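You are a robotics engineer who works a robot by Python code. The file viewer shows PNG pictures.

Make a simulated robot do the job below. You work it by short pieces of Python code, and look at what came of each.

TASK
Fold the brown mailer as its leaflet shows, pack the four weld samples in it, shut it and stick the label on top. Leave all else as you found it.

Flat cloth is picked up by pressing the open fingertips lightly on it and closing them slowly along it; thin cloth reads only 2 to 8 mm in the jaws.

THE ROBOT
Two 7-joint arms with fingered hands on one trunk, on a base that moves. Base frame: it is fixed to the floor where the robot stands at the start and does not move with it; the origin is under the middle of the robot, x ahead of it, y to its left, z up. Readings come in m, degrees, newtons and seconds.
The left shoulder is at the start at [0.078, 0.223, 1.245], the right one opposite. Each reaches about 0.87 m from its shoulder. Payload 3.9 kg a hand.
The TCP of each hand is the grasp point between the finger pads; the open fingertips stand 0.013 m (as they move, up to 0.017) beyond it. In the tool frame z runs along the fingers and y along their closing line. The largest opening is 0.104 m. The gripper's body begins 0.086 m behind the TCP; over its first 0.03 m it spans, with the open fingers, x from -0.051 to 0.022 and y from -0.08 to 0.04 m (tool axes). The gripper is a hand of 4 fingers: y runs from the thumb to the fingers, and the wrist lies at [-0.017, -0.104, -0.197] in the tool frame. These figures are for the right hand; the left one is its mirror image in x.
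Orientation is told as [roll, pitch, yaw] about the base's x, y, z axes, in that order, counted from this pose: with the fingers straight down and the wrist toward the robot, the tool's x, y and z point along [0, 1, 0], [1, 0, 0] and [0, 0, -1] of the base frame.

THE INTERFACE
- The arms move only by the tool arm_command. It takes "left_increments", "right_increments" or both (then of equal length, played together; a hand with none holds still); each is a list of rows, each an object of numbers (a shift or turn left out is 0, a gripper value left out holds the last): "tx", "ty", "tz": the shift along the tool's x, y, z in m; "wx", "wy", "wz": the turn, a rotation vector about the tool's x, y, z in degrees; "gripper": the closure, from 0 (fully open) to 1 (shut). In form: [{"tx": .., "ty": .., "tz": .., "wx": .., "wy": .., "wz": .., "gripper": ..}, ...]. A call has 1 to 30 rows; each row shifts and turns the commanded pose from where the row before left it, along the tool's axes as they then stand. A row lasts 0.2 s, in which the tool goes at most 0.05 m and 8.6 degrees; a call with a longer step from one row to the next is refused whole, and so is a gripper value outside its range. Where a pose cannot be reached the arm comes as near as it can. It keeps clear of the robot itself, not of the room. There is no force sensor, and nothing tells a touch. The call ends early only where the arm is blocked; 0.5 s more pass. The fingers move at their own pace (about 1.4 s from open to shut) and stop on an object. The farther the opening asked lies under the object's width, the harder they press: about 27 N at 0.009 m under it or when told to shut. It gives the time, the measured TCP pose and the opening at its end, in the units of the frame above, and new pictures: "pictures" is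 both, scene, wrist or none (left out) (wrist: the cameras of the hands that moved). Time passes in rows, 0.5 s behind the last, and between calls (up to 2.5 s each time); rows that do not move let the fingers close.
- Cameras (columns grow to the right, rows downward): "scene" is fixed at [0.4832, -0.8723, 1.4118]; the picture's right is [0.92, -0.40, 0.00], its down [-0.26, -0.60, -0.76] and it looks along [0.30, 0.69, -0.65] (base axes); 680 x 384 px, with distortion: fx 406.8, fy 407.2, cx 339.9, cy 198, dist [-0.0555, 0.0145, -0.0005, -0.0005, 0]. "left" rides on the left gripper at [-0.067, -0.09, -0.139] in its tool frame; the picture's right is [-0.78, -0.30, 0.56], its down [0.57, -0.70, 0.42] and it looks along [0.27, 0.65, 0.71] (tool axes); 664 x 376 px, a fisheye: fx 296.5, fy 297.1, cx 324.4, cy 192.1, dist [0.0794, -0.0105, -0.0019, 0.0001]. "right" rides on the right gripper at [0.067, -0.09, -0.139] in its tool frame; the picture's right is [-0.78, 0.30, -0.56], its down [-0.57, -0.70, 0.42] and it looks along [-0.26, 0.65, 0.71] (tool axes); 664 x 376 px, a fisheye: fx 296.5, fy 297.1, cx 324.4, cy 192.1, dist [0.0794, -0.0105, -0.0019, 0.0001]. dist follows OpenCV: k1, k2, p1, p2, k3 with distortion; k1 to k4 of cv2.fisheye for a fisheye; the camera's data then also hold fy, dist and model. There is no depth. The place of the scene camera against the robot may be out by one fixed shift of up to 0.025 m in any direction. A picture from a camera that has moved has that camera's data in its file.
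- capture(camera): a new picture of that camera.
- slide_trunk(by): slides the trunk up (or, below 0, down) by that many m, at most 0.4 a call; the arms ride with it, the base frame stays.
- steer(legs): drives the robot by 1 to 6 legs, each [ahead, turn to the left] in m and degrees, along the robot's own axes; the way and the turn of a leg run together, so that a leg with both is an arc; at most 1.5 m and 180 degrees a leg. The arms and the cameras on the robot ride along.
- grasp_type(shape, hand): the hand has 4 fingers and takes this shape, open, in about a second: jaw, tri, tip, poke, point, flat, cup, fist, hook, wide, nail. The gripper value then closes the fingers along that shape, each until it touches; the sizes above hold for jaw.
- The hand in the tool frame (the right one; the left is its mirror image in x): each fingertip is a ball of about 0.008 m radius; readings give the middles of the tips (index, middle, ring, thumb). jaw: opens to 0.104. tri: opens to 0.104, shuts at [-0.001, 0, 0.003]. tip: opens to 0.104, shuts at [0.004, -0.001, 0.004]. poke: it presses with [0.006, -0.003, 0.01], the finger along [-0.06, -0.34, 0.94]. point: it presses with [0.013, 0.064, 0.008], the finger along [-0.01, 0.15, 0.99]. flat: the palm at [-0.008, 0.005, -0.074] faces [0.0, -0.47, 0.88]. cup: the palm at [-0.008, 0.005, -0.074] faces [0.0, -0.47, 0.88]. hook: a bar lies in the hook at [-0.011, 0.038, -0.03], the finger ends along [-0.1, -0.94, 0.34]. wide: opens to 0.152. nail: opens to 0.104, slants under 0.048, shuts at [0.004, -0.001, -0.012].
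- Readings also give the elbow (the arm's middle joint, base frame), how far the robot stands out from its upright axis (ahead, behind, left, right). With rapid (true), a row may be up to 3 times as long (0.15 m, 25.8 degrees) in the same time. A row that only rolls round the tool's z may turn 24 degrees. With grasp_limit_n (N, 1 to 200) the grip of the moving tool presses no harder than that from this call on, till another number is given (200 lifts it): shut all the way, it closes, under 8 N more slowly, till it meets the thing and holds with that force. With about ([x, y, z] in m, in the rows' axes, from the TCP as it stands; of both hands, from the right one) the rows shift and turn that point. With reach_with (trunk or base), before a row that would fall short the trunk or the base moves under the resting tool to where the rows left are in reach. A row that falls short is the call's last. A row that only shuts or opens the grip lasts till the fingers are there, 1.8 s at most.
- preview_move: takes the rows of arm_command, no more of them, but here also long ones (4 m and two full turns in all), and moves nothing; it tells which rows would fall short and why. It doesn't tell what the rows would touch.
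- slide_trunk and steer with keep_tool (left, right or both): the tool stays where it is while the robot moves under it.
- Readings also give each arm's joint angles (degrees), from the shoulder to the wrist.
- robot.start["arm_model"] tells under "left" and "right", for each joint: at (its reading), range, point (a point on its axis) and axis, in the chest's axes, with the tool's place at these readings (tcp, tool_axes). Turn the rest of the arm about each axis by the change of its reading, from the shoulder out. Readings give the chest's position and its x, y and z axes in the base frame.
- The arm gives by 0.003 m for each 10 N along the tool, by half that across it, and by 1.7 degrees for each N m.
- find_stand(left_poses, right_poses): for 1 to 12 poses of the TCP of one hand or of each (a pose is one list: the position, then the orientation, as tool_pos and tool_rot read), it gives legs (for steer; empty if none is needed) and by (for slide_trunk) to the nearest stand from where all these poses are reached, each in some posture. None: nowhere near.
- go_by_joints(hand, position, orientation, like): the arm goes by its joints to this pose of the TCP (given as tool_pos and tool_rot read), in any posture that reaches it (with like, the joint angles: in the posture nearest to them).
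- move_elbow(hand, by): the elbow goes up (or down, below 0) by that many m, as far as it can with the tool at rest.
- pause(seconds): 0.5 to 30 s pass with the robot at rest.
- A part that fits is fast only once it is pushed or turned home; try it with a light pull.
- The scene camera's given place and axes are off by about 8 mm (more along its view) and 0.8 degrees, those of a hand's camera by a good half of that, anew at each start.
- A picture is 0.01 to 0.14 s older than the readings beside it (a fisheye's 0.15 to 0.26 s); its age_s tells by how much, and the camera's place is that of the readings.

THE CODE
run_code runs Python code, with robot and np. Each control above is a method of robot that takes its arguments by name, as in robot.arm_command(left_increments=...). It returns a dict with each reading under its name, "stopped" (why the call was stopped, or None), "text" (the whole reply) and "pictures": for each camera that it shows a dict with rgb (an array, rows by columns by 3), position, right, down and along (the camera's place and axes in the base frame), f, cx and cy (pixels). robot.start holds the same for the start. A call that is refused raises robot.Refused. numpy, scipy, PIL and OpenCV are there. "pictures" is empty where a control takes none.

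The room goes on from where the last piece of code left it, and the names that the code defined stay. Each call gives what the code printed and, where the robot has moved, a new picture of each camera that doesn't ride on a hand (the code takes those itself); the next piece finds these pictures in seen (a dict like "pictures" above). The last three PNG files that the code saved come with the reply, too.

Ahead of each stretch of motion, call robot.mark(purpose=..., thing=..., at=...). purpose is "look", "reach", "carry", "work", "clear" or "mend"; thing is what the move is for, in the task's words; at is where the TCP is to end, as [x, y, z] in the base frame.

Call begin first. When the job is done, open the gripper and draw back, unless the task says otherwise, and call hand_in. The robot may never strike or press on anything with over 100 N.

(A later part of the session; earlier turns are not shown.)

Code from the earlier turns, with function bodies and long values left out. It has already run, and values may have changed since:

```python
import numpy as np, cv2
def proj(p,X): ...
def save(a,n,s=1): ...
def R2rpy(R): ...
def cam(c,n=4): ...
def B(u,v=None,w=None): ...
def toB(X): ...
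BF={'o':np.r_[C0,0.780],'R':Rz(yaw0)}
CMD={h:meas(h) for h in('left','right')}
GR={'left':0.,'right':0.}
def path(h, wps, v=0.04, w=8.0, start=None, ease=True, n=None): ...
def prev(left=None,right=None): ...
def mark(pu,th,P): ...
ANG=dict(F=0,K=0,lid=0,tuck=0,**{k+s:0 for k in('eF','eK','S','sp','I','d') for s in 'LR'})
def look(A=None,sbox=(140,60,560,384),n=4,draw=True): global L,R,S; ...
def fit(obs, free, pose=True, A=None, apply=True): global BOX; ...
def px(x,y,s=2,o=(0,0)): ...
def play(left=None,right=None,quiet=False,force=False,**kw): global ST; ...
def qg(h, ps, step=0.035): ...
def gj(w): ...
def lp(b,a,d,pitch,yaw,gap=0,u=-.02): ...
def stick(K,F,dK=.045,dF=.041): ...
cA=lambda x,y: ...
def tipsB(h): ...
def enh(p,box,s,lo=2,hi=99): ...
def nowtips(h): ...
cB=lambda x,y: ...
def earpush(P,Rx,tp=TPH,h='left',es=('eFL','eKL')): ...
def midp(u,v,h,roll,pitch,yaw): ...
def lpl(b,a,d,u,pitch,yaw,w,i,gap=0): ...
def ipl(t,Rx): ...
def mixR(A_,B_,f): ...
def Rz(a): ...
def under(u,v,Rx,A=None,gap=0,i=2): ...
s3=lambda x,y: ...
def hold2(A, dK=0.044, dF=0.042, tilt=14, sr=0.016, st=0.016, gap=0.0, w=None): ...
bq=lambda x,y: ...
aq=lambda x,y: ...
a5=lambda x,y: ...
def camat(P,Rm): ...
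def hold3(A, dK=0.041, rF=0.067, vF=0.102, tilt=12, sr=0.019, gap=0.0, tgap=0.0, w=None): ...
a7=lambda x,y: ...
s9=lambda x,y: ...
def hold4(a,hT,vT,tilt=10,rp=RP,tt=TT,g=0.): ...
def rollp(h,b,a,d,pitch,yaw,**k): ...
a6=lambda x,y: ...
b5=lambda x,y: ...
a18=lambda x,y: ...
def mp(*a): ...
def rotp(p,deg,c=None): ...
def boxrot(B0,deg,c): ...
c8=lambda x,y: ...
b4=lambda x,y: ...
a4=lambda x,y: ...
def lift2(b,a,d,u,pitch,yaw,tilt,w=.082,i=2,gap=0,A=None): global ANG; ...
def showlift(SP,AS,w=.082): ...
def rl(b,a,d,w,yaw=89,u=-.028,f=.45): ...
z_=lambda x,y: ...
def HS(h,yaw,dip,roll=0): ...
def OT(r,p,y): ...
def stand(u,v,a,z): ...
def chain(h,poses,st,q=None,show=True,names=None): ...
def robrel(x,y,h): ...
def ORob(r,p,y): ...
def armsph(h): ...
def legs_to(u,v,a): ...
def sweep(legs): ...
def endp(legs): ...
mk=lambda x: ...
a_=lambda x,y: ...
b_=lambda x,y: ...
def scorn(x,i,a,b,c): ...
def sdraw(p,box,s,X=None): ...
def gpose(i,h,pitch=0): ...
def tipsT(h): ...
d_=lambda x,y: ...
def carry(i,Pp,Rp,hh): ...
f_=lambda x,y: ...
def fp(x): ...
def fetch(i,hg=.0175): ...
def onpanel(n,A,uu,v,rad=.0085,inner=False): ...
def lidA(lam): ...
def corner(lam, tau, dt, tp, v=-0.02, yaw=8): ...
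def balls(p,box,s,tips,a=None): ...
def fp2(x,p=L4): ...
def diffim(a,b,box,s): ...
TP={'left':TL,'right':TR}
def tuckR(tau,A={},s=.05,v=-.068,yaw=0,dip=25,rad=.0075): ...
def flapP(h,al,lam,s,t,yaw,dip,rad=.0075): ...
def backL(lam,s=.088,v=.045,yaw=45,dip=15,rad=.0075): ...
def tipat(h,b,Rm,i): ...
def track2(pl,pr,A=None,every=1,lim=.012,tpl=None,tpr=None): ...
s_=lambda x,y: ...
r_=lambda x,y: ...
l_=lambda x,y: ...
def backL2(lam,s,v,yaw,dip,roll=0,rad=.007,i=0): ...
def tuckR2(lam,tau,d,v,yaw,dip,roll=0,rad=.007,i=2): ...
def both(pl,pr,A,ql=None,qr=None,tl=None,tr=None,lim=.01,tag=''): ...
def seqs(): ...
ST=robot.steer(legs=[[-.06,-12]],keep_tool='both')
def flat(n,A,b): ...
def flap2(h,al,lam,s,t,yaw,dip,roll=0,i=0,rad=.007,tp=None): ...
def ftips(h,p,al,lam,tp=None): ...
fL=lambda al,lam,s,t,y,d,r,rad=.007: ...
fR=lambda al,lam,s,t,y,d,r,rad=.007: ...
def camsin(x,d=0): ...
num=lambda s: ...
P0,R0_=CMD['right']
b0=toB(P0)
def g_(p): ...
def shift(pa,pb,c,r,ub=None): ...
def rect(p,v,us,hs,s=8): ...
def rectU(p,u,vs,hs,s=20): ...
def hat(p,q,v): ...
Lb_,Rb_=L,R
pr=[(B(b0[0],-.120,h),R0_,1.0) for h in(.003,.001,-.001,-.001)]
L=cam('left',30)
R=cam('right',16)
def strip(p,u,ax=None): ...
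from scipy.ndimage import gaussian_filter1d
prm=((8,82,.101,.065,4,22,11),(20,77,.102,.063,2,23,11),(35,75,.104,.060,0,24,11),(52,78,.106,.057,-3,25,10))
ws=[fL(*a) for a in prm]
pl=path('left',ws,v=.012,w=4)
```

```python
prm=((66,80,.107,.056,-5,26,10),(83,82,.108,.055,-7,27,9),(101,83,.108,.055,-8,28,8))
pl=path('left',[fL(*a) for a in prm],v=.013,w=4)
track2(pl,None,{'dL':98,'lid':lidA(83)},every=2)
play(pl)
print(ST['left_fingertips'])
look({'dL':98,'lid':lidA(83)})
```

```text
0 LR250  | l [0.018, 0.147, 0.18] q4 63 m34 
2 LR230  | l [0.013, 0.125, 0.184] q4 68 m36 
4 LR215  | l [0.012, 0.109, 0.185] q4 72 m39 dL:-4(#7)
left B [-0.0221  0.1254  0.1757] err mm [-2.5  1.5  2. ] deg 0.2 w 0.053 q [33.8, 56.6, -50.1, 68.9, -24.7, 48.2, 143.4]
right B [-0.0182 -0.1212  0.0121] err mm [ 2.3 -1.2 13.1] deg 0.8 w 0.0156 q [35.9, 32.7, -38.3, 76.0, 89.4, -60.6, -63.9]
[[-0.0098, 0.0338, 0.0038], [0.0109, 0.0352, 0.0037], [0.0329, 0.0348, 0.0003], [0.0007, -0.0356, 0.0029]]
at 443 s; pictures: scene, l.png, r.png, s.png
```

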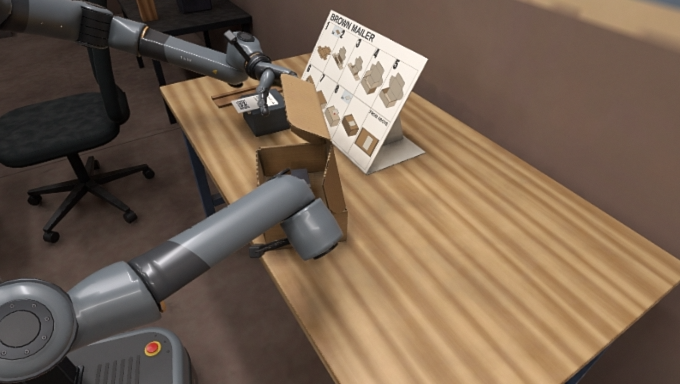

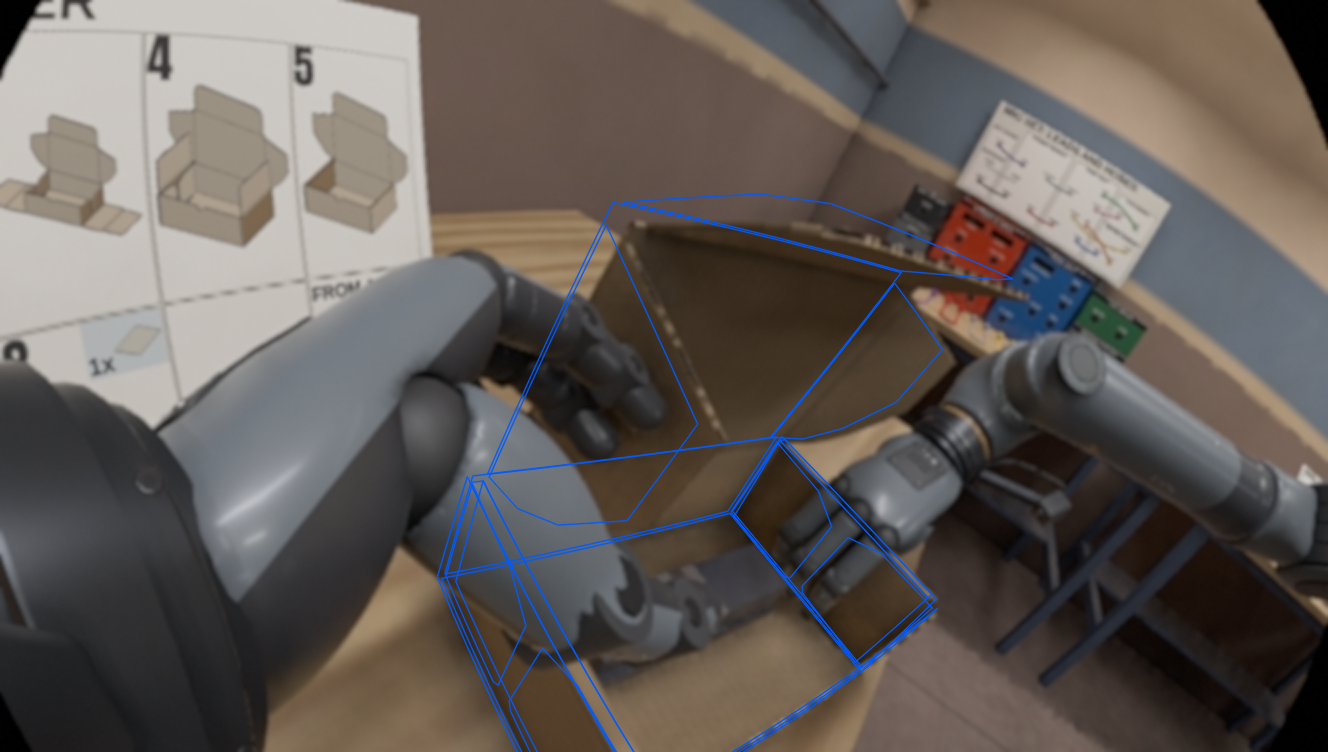

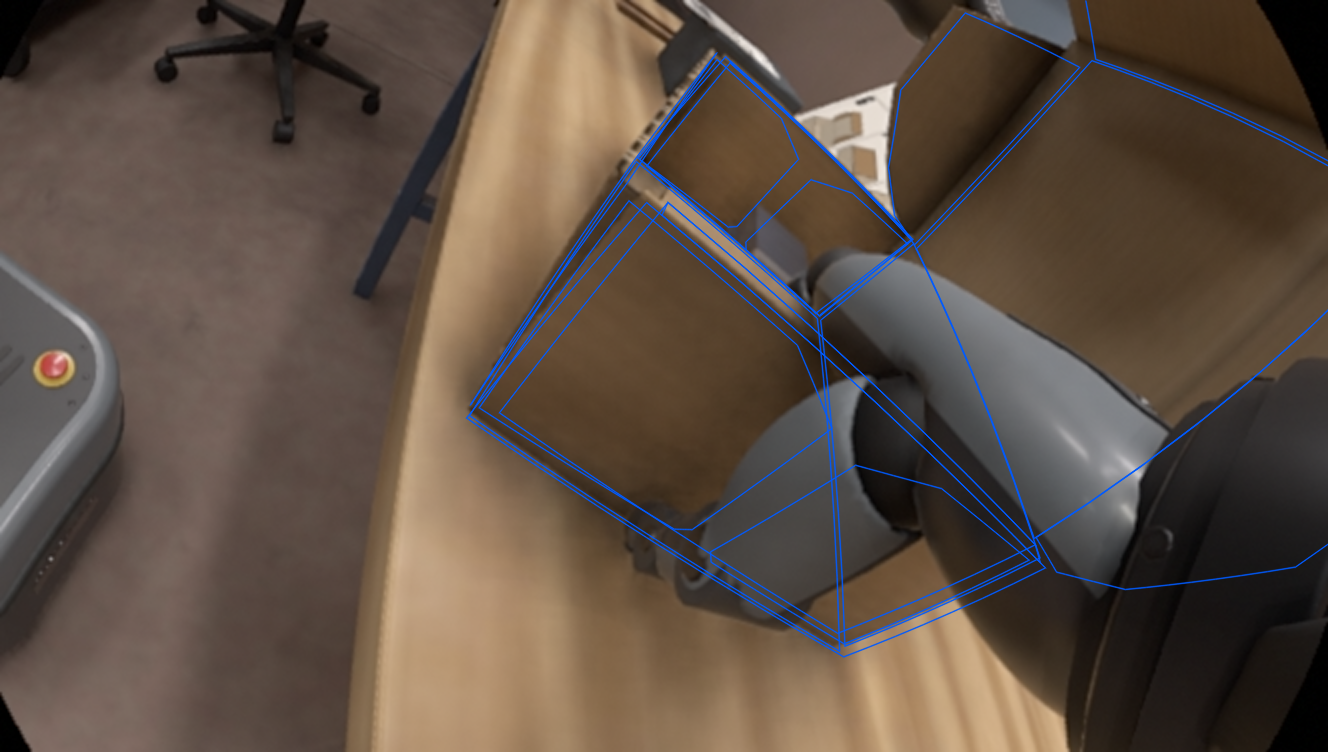

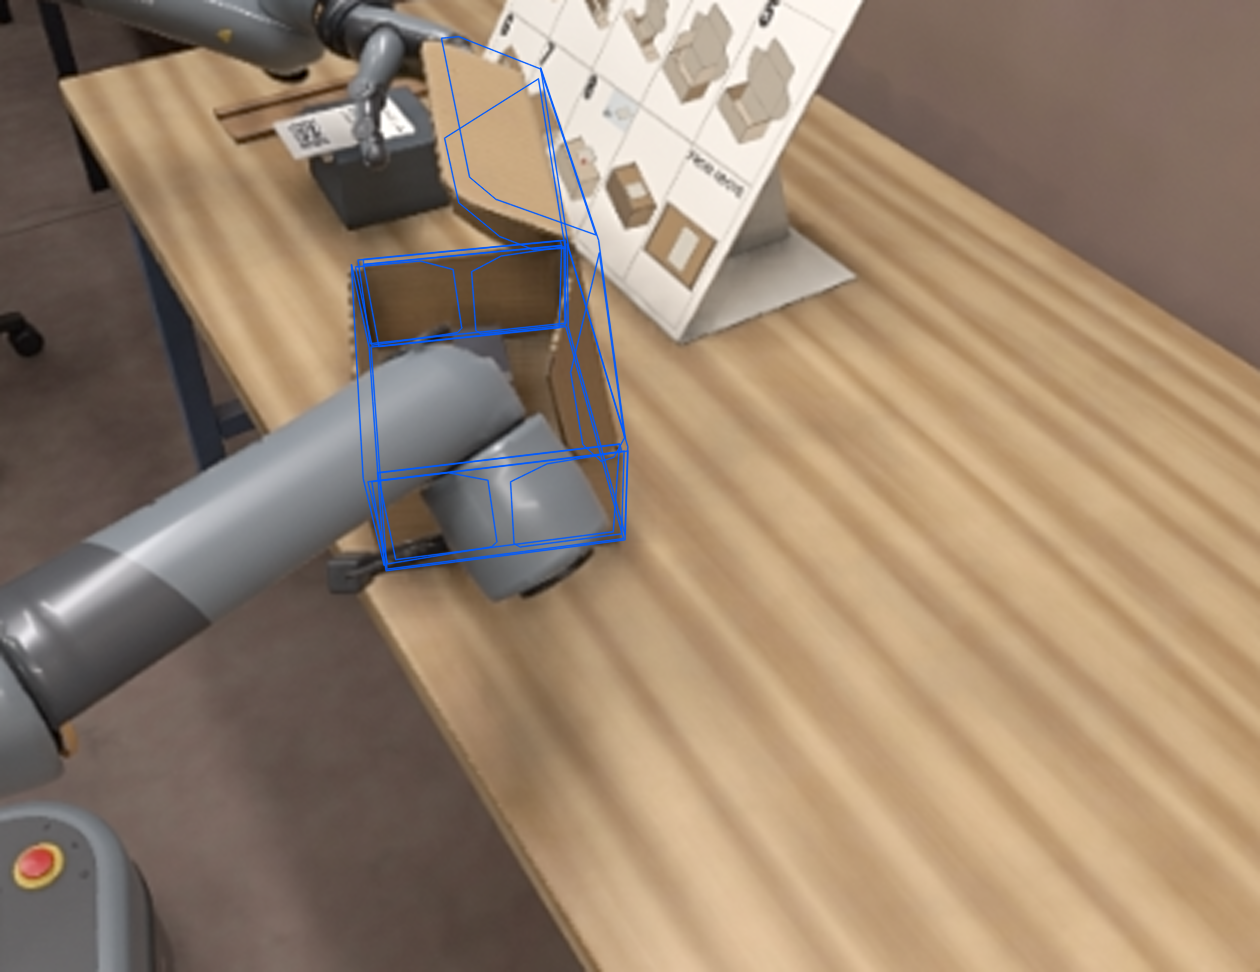

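```python
obs=[(L,px(637,222),'lid',.316,.112),(L,px(727,440),'dL',.282,.186),(L,px(655,533),'dL',.228,.186),(L,px(1030,297),'tuck',.388,-.098),(L,px(955,362),'dR',.282,-.186),(R,px(958,7),'dL',.282,.186),(R,px(1075,42),'lid',.316,.112)]
ANG.update(dL=100,lid=13)
fit(obs,['lid','dL','dR','tuck'],pose=False)
lam=180-ANG['K']-ANG['lid'];f=flat('dL',{},tipsB('left')[0]);print(lam,f)
sL,tL=f[0]-.162,f[1]-.111
pl=path('left',[fL(85,80,sL,tL,-7,27,9),fL(70,83,sL,tL,-6,26,10)],v=.012,w=4)
Pq=lambda du,h,g:(B(b0[0]+du,-.1205,h),R0_,g)
pr=[Pq(0,.002,1.),Pq(0,.005,1.),Pq(0,.008,1.),Pq(0,.010,1.)]
while len(pr)<len(pl): pr.append(pr[-1])
pr+=[Pq(0,.010,gj(.030)),Pq(-.002,.016,gj(.030)),Pq(-.007,.028,gj(.030)),Pq(-.012,.040,gj(.030))]
mark('clear','right wall of the mailer: let go to see that it holds',pr[-1][0])
play(pl,pr,grasp_limit_n=20)
print(tipsB('right'))
look({'dL':70,'lid':lidA(82)},n=8);save(enh(L,(340,190,520,360),6),'s.png')
```

```text
box [ -0.0524   0.2086 -21.8018] {'lid': 12.0, 'dL': 109.6, 'dR': 26.7, 'tuck': 51.0} res [-3.7  0.9  1.2  3.9 -1.4 -3.1 -2.5 -0.3 -2.3  1.3 -1.1  4.2  0.3  0.9]
78.04792370051983 [ 0.277   0.1576 -0.0135]
left B [-0.0066  0.1492  0.1815] err mm [-1.4  0.3  0.3] deg 0.3 w 0.0535 q [34.9, 54.9, -49.0, 62.9, -21.9, 52.4, 140.8]
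right B [-0.0321 -0.1193  0.0376] err mm [ 0.4  1.2 -2.4] deg 0.1 w 0.0312 q [33.6, 36.2, -37.3, 85.0, 88.5, -61.4, -58.2]
[[-0.04   -0.0977  0.0382]
 [-0.0208 -0.0965  0.0382]
 [-0.0015 -0.0969  0.0422]
 [-0.032  -0.1434  0.0293]]
at 446 s; pictures: scene, l.png, r.png, s.png
```

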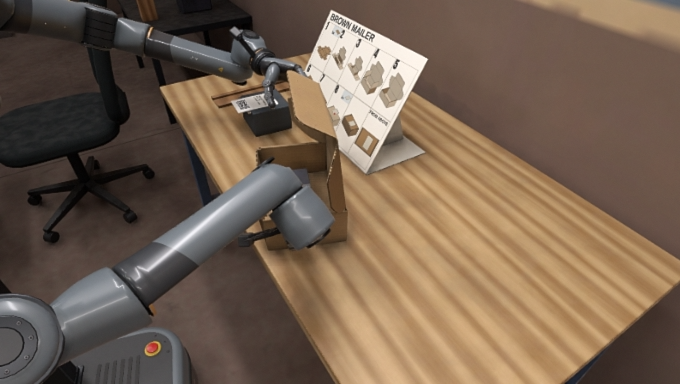

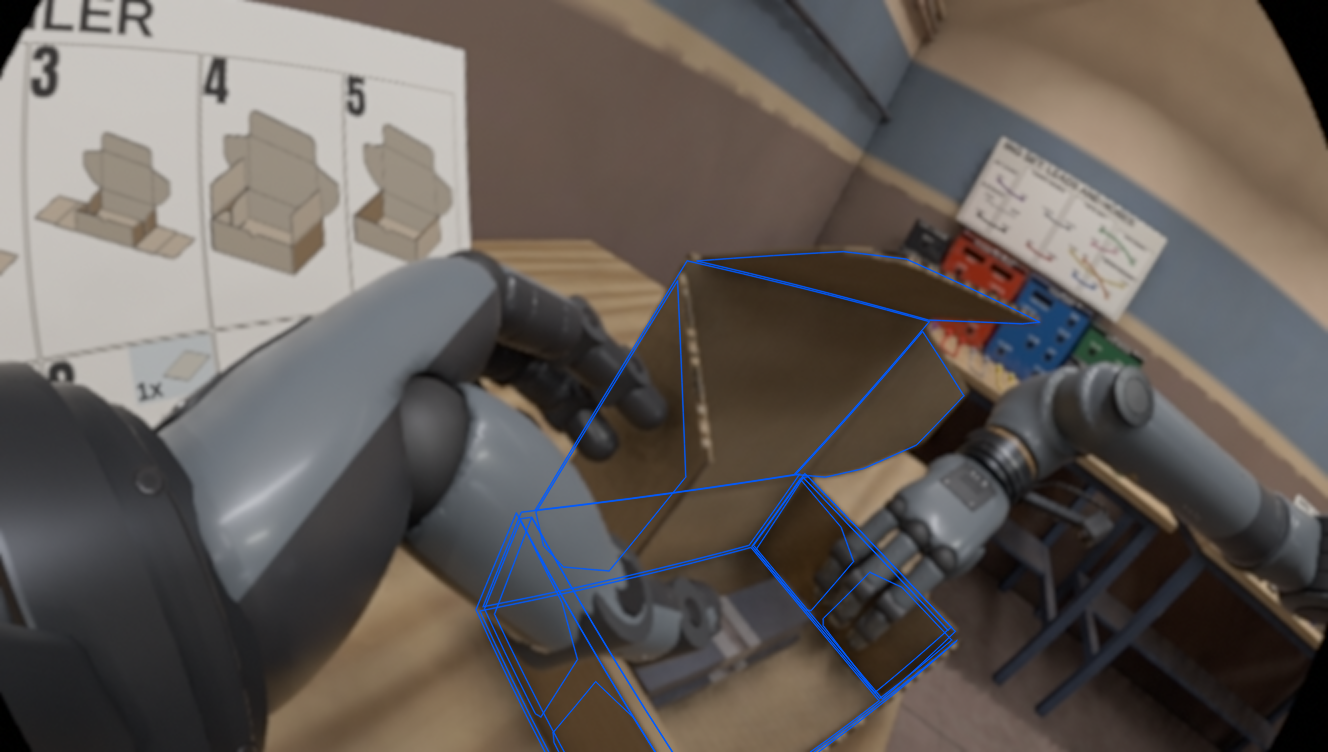

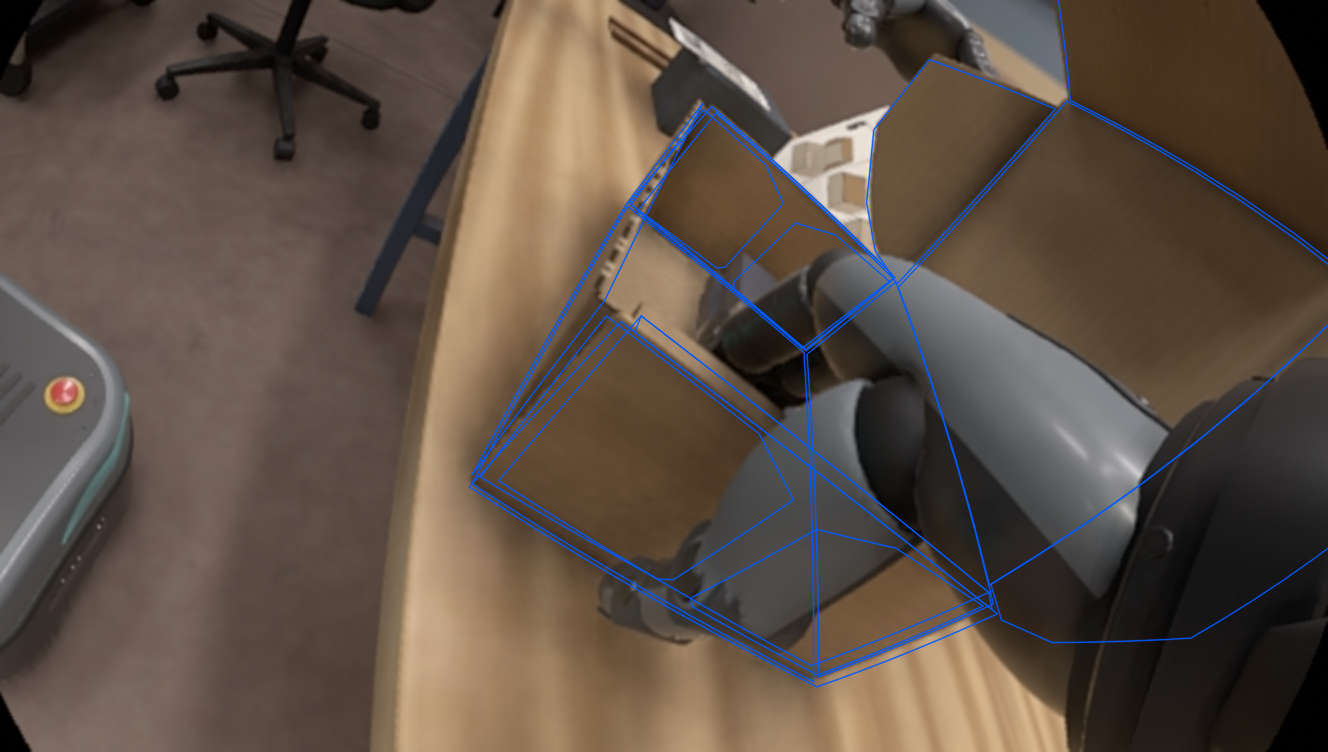

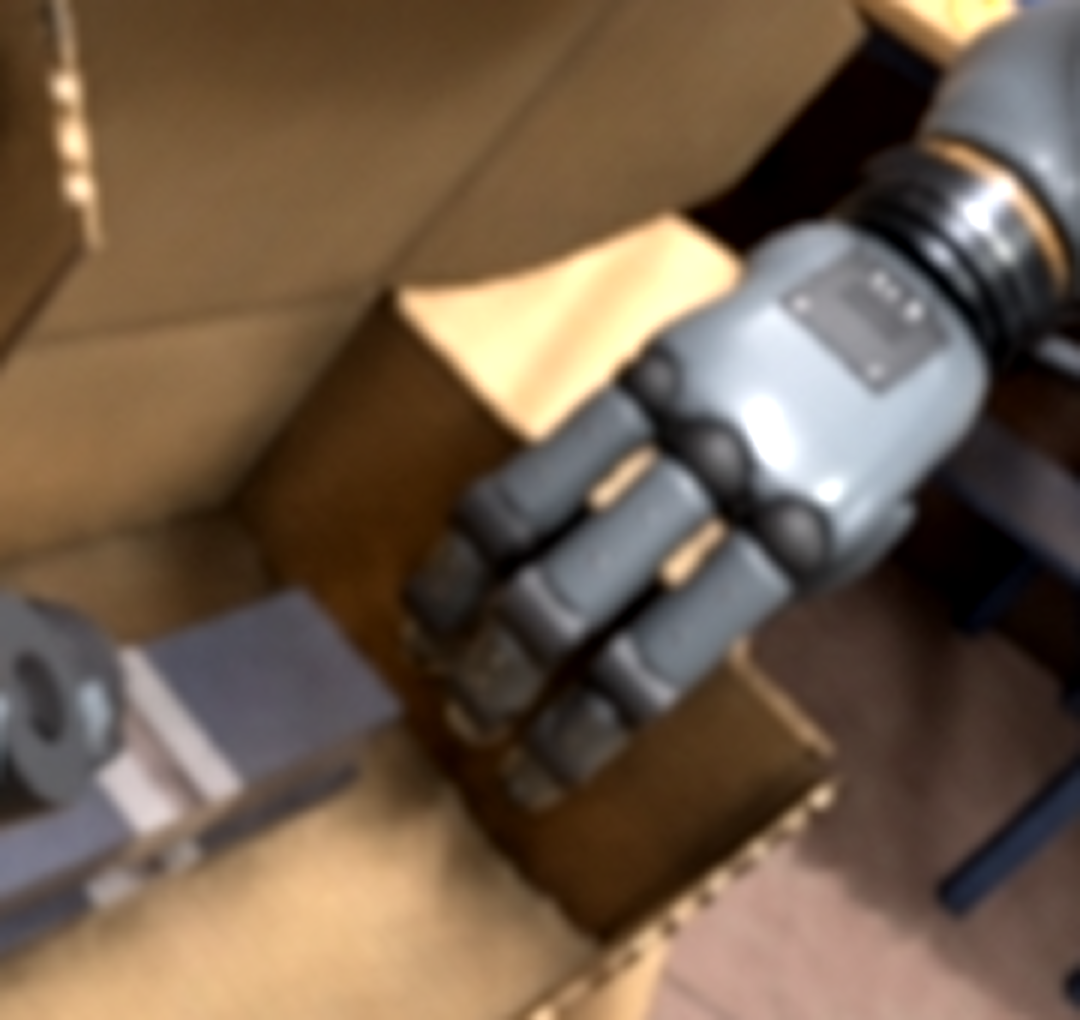

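```python
R=cam('right',24);L=cam('left',30)
c=toB(R['position']);print(c)
for u in(-.068,-.06,-.052):
    h0,h1,a=strip(R,u);k=(h1-c[2])/(-.125-c[1]);print(u,'outer top %.4f'%h0,'far edge at v=-.1165: %.4f'%(h1+k*.0085),'diff mm %.2f'%((h1+k*.0085-h0)*1000),'slope %.2f'%k)
save(enh(R,(290,120,400,220),9,3,98),'a.png')
save(np.vstack([rect(L,-.115,(-.09,.09),(.025,-.015),7),rect(R,.115,(-.09,.09),(.025,-.015),7)]),'b.png')
for nm,q,v in(('outer wall top outer edge',(300,425),-.125),): pass
```

```text
[-0.1035 -0.2369  0.1568]
-0.068 outer top 0.0868 far edge at v=-.1165: 0.0884 diff mm 1.56 slope -0.57
-0.06 outer top 0.0866 far edge at v=-.1165: 0.0885 diff mm 1.87 slope -0.57
-0.052 outer top 0.0865 far edge at v=-.1165: 0.0885 diff mm 1.97 slope -0.57
at 446 s; pictures: a.png, b.png
```

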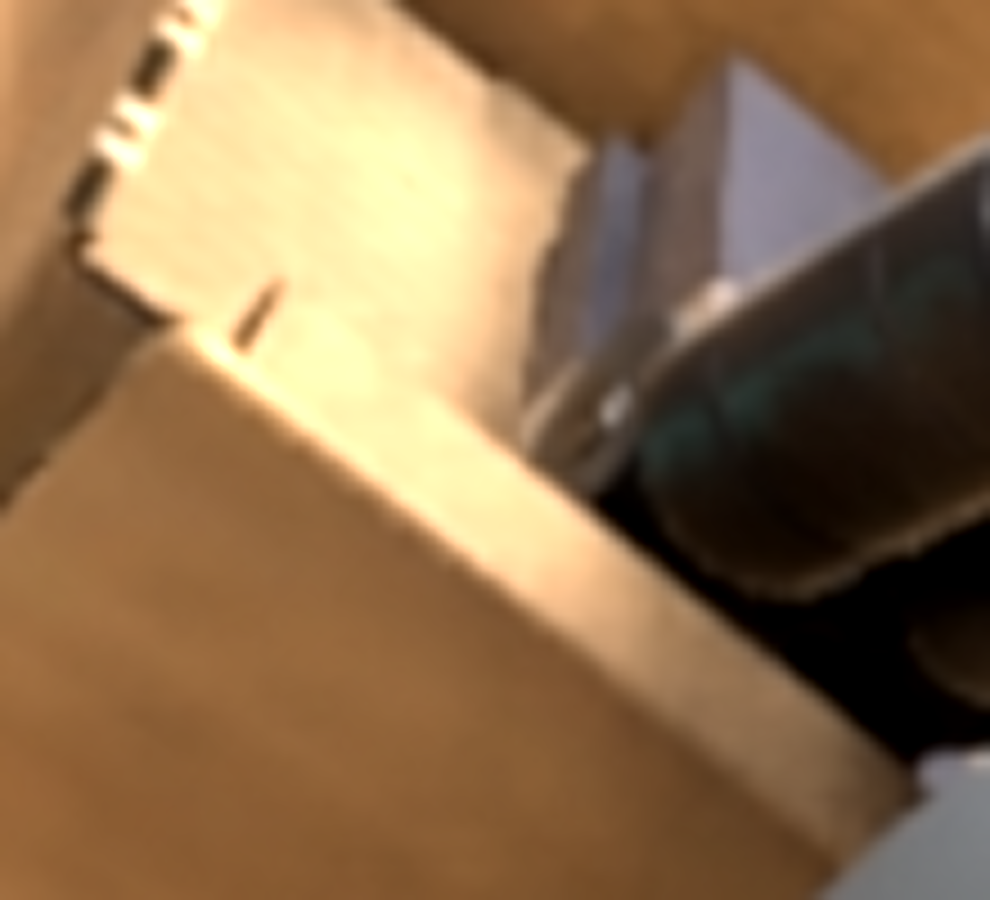

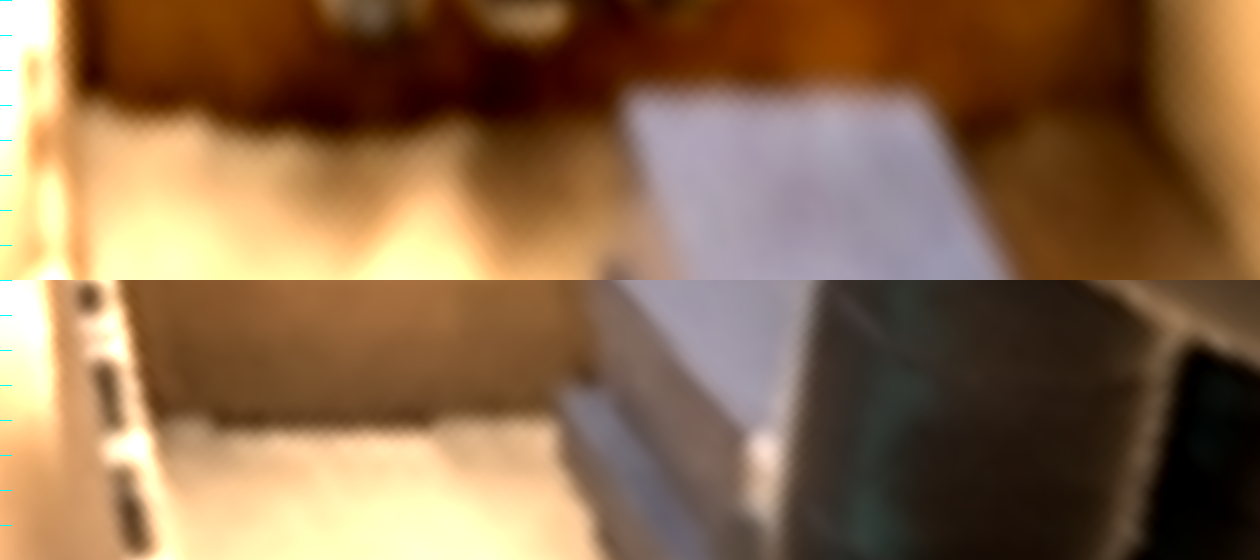

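```python
obs=[(L,px(692,255),'lid',.316,.112),(L,px(710,462),'dL',.282,.186),(L,px(965,395),'dR',.282,-.186),(L,px(1040,322),'tuck',.388,-.098),(R,px(932,58),'dL',.282,.186),(R,px(1066,100),'lid',.316,.112),(R,px(876,128),'dL',.228,.186)]
ANG.update(dL=72,lid=8)
fit(obs,['lid','dL','dR','tuck'],pose=False)
lam=180-ANG['K']-ANG['lid'];print(lam,flat('dL',{},tipsB('left')[0]))
g57=gj(.056);Rc0=CMD['right'][1]
f0=fR(27,lam,.112,.058,-3,21,12,rad=.013);Rf=f0[1]
wr=[(B(-.04,-.120,.085),Rc0,gj(.04)),(B(-.046,-.132,.122),mixR(Rc0,Rf,.12),g57),(*tipat('right',(-.03,-.172,.165),mixR(Rc0,Rf,.55),0),g57),(*tipat('right',(.012,-.203,.182),mixR(Rc0,Rf,.85),0),g57),(*tipat('right',(.046,-.198,.187),mixR(Rc0,Rf,.98),0),g57),(*f0,g57)]
pr=qg('right',path('right',wr,v=.03,w=8))
track2(None,pr,None)
prev(None,pr);
```

```text
box [ -0.0524   0.2086 -21.8018] {'lid': 6.9, 'dL': 76.7, 'dR': 29.2, 'tuck': 52.7} res [-4.3  0.8 -0.8  5.2 -0.4  0.3 -4.5 -0.3  0.7  0.3  1.4  1.8 -0.4  0.6]
83.1018651286837 [ 0.2774  0.1588 -0.0112]
0 LR223  | r [-0.043, -0.096, 0.056] q4 87 m52 SR:8(#46)
1 LR212  | r [-0.049, -0.092, 0.086] q4 92 m51 
2 LR217  | r [-0.051, -0.093, 0.12] q4 96 m47 
3 LR231  | r [-0.05, -0.102, 0.136] q4 97 m46 
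4 LR249  | r [-0.047, -0.116, 0.146] q4 98 m45 
5 LR264  | r [-0.044, -0.133, 0.152] q4 98 m45 
6 LR278  | r [-0.039, -0.15, 0.158] q4 98 m45 dR:11(#29)
7 LR291  | r [-0.032, -0.166, 0.163] q4 98 m45 
8 LR302  | r [-0.024, -0.178, 0.168] q4 98 m45 
9 LR311  | r [-0.013, -0.19, 0.174] q4 97 m46 
10 LR319  | r [0.001, -0.199, 0.178] q4 97 m46 
11 LR322  | r [0.014, -0.203, 0.182] q4 97 m46 
12 LR319  | r [0.037, -0.2, 0.185] q4 96 m47 
13 LR307  | r [0.054, -0.187, 0.19] q4 96 m47 
14 LR290  | r [0.056, -0.17, 0.194] q4 97 m46 dR:9(#7)
15 rows: every row is in reach
right fingertips at the last pose, as now bent (base frame): [[0.686, -0.396, 0.971], [0.689, -0.404, 0.952], [0.692, -0.415, 0.936], [0.641, -0.396, 0.954]]
at 446 s; pictures: scene
```

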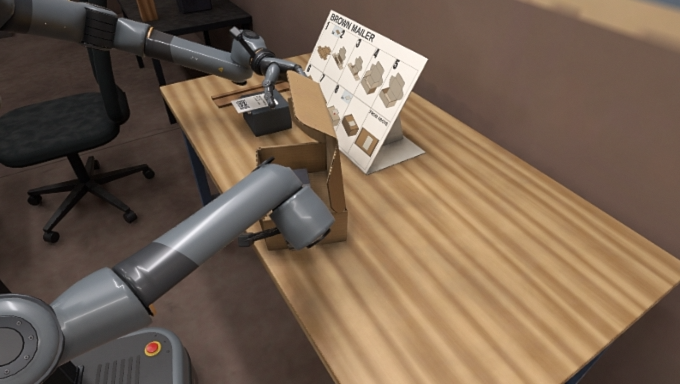

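```python
mark('reach','right dust flap of the lid',f0[0])
play(None,pr)
print(tipsB('right'),ST['right_fingertips'])
look(n=6)
```

```text
left B [-0.0076  0.149   0.181 ] err mm [-2.4  0.1 -0.2] deg 0.3 w 0.0538 q [34.9, 54.8, -49.0, 62.8, -21.9, 52.3, 140.8]
right B [ 0.0234 -0.18    0.1808] err mm [0.2 1.1 1. ] deg 0.4 w 0.054 q [16.0, 45.6, -18.4, 97.5, 107.0, -31.5, 8.6]
[[ 0.0558 -0.169   0.1954]
 [ 0.0611 -0.1755  0.1764]
 [ 0.0653 -0.1863  0.1574]
 [-0.0124 -0.1808  0.1719]] [[0.0099, 0.0357, 0.0035], [-0.0109, 0.0364, 0.0041], [-0.0329, 0.0356, 0.0007], [-0.0005, -0.0366, 0.004]]
at 450 s; pictures: scene, l.png, r.png, s.png
```

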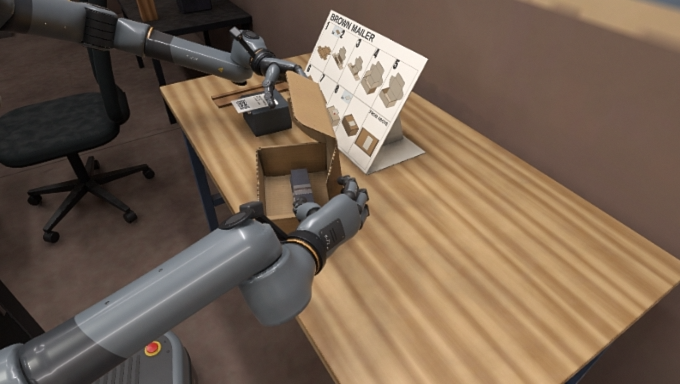

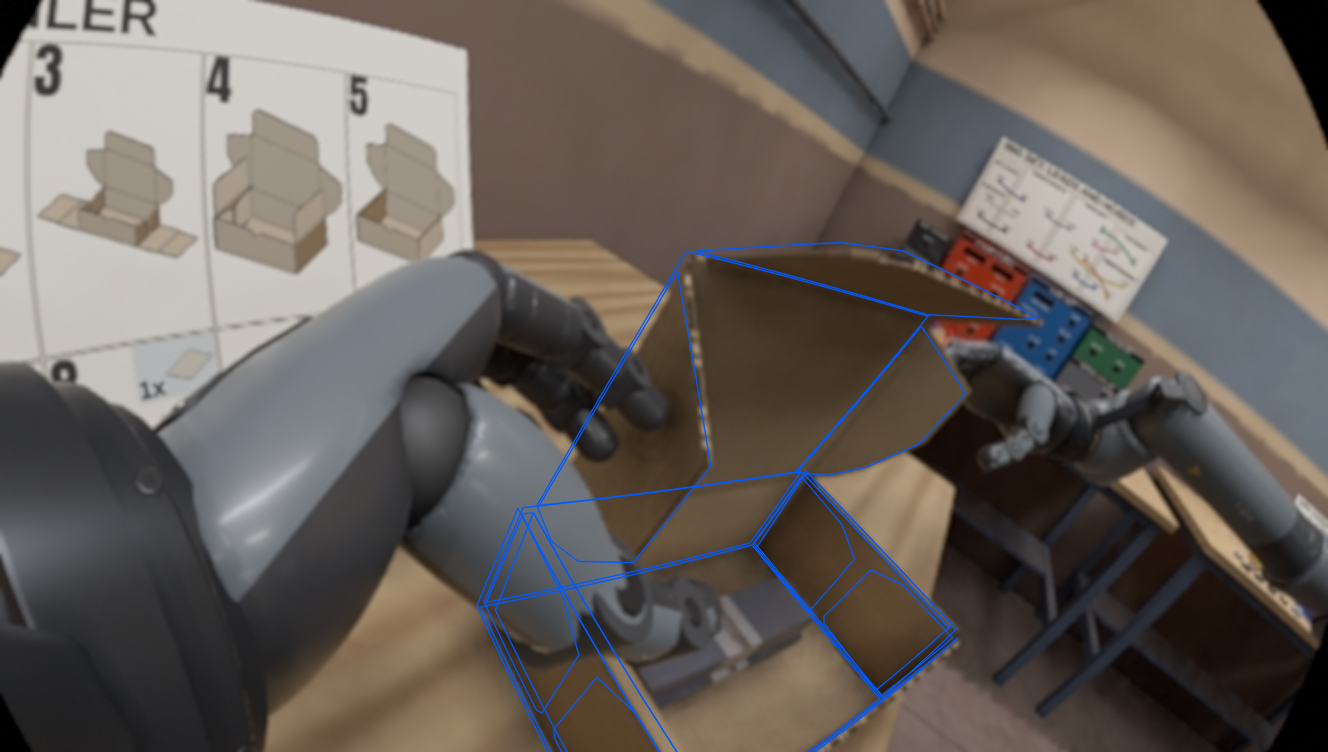

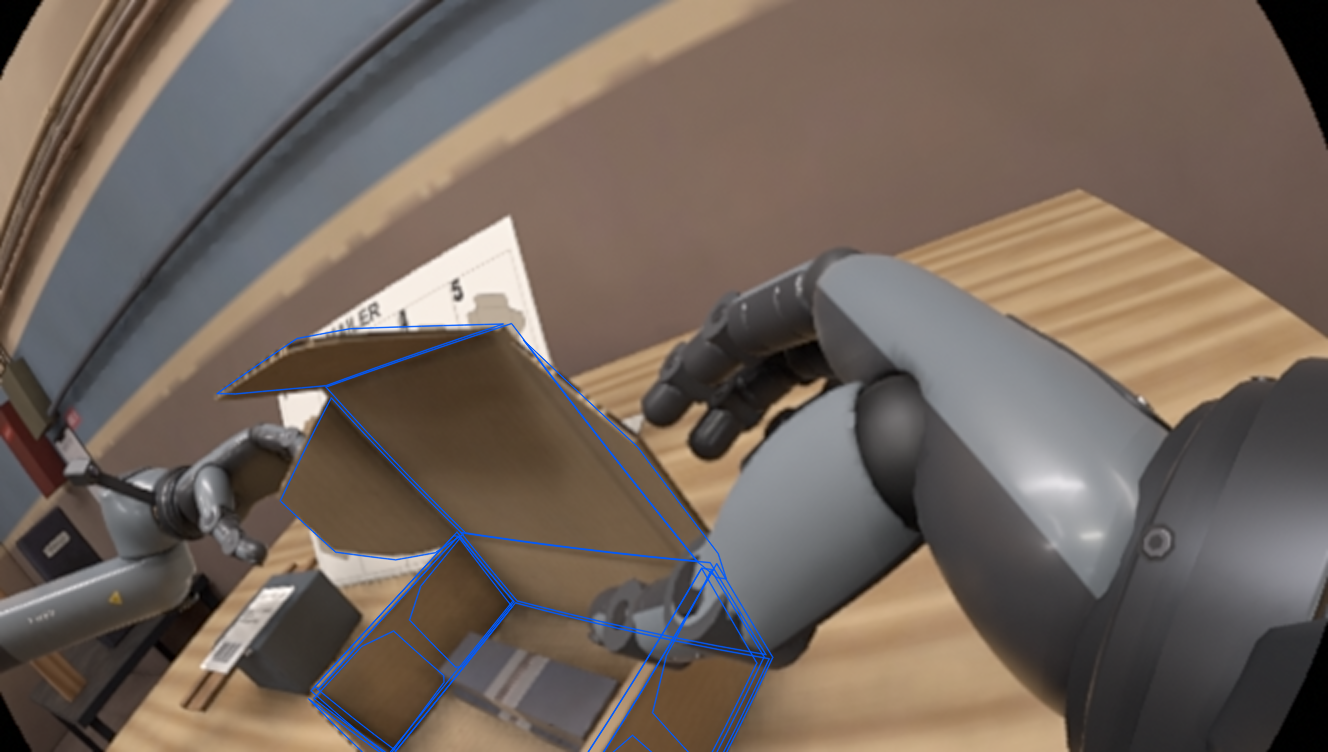

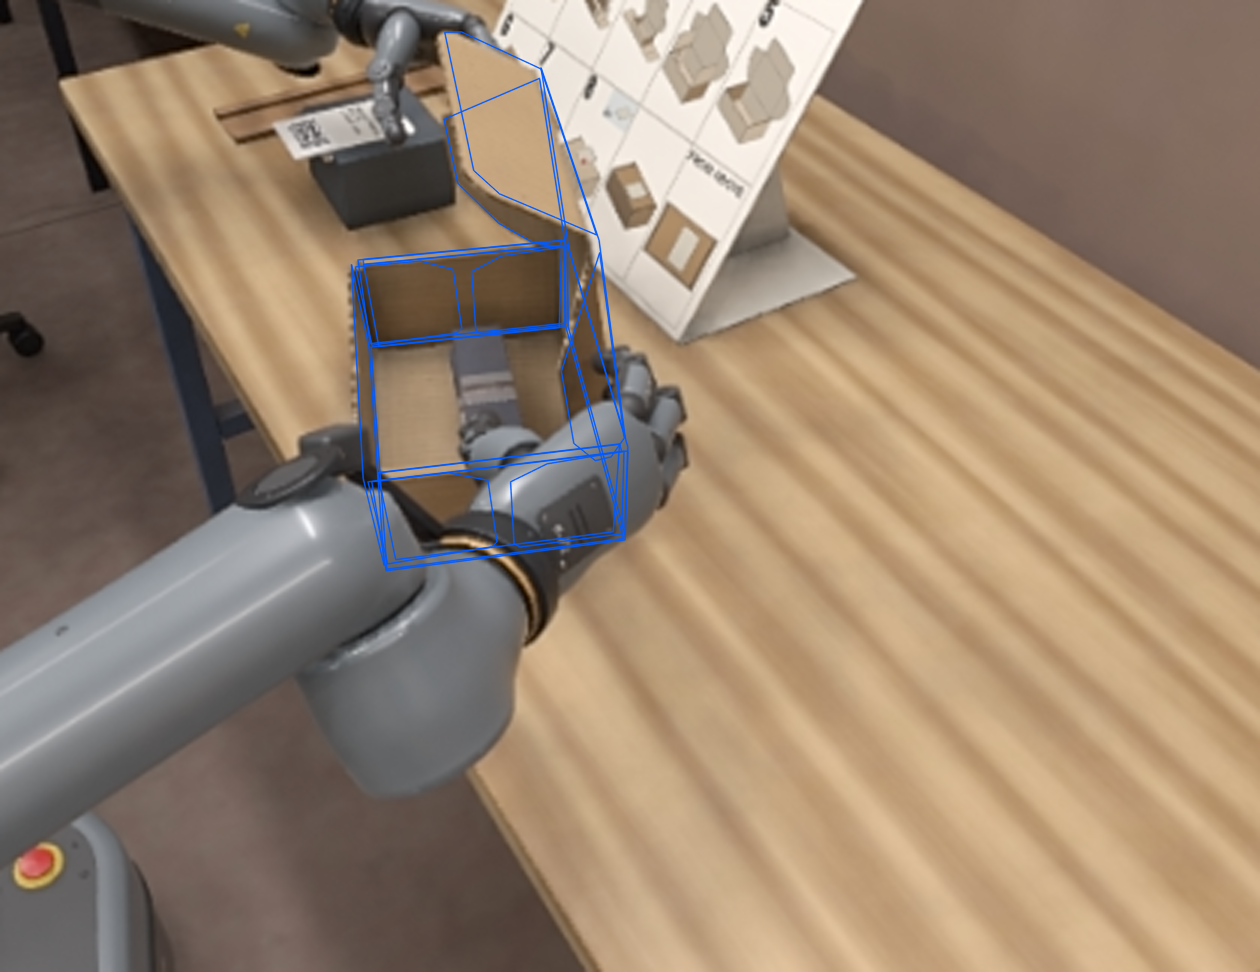

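```python
TR=np.array(ST['right_fingertips']);TR[0]=[.0099,.0352,.0037];TP['right']=TR
sch=((33,71,82,.058),(45,77,80.5,.056),(58,84,79,.054),(72,89,78,.052),(86,91,77,.05),(99,92,76,.049))
wr=[fR(ar,l,.114,t,np.interp(ar,[27,99],[-3,-8]),np.interp(ar,[27,99],[21,31]),np.interp(ar,[27,99],[12,6])) for ar,al,l,t in sch]
wl=[fL(al,l,.115,.048,np.interp(al,[70,92],[-6,-8]),np.interp(ar,[27,99],[26,31]),np.interp(ar,[27,99],[10,6])) for ar,al,l,t in sch]
pr=[(*w,GR['right']) for w in wr];pl=[(*w,GR['left']) for w in wl]
print(np.round(toB(pl[0][0])-toB(CMD['left'][0]),4),np.round(toB(pr[0][0])-toB(CMD['right'][0]),4))
track2(pl,pr,[{'lid':lidA(l),'dL':al,'dR':ar} for ar,al,l,t in sch])
mark('work','both dust flaps of the lid',pr[-1][0])
play(pl,pr)
print(ST['left_fingertips'],ST['right_fingertips'])
look({'lid':lidA(76),'dL':97,'dR':97})
```

```text
[-0.0037 -0.0002 -0.001 ] [-0.0138  0.0047  0.0002]
0 LR283  | l [0.023, 0.135, 0.192] q4 64 m33 dL:-1(#7) | r [0.042, -0.165, 0.194] q4 100 m43 dR:0(#7)
1 LR271  | l [0.018, 0.13, 0.19] q4 68 m34 dL:-1(#7) | r [0.03, -0.157, 0.191] q4 104 m39 dR:0(#7)
2 LR256  | l [0.013, 0.125, 0.188] q4 71 m36 dL:-1(#7) | r [0.02, -0.147, 0.188] q4 107 m36 dR:0(#7)
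3 LR240  | l [0.01, 0.121, 0.187] q4 73 m37 dL:-1(#7) | r [0.012, -0.136, 0.186] q4 109 m34 dR:-1(#7)
4 LR226  | l [0.008, 0.119, 0.185] q4 75 m38 dL:-1(#7) | r [0.008, -0.124, 0.184] q4 111 m32 dR:-1(#7)
5 LR214  | l [0.006, 0.118, 0.184] q4 77 m39 dL:-1(#7) | r [0.005, -0.112, 0.183] q4 111 m32 dR:-1(#7)
left B [-0.0259  0.1352  0.1746] err mm [ 0.3  2.2 -0.1] deg 0.4 w 0.0538 q [33.6, 60.8, -50.9, 73.0, -26.5, 45.4, 146.4]
right B [-0.0273 -0.1265  0.1743] err mm [0.4 1.  0.9] deg 0.4 w 0.056 q [19.0, 55.1, -35.0, 112.6, 74.5, -23.5, 45.7]
[[-0.0098, 0.0348, 0.0049], [0.0109, 0.0352, 0.0037], [0.0329, 0.0348, 0.0003], [0.0007, -0.0356, 0.0029]] [[0.0098, 0.0348, 0.0038], [-0.0109, 0.0364, 0.0041], [-0.0329, 0.0356, 0.0007], [-0.0005, -0.0366, 0.004]]
at 452 s; pictures: scene, l.png, r.png, s.png
```

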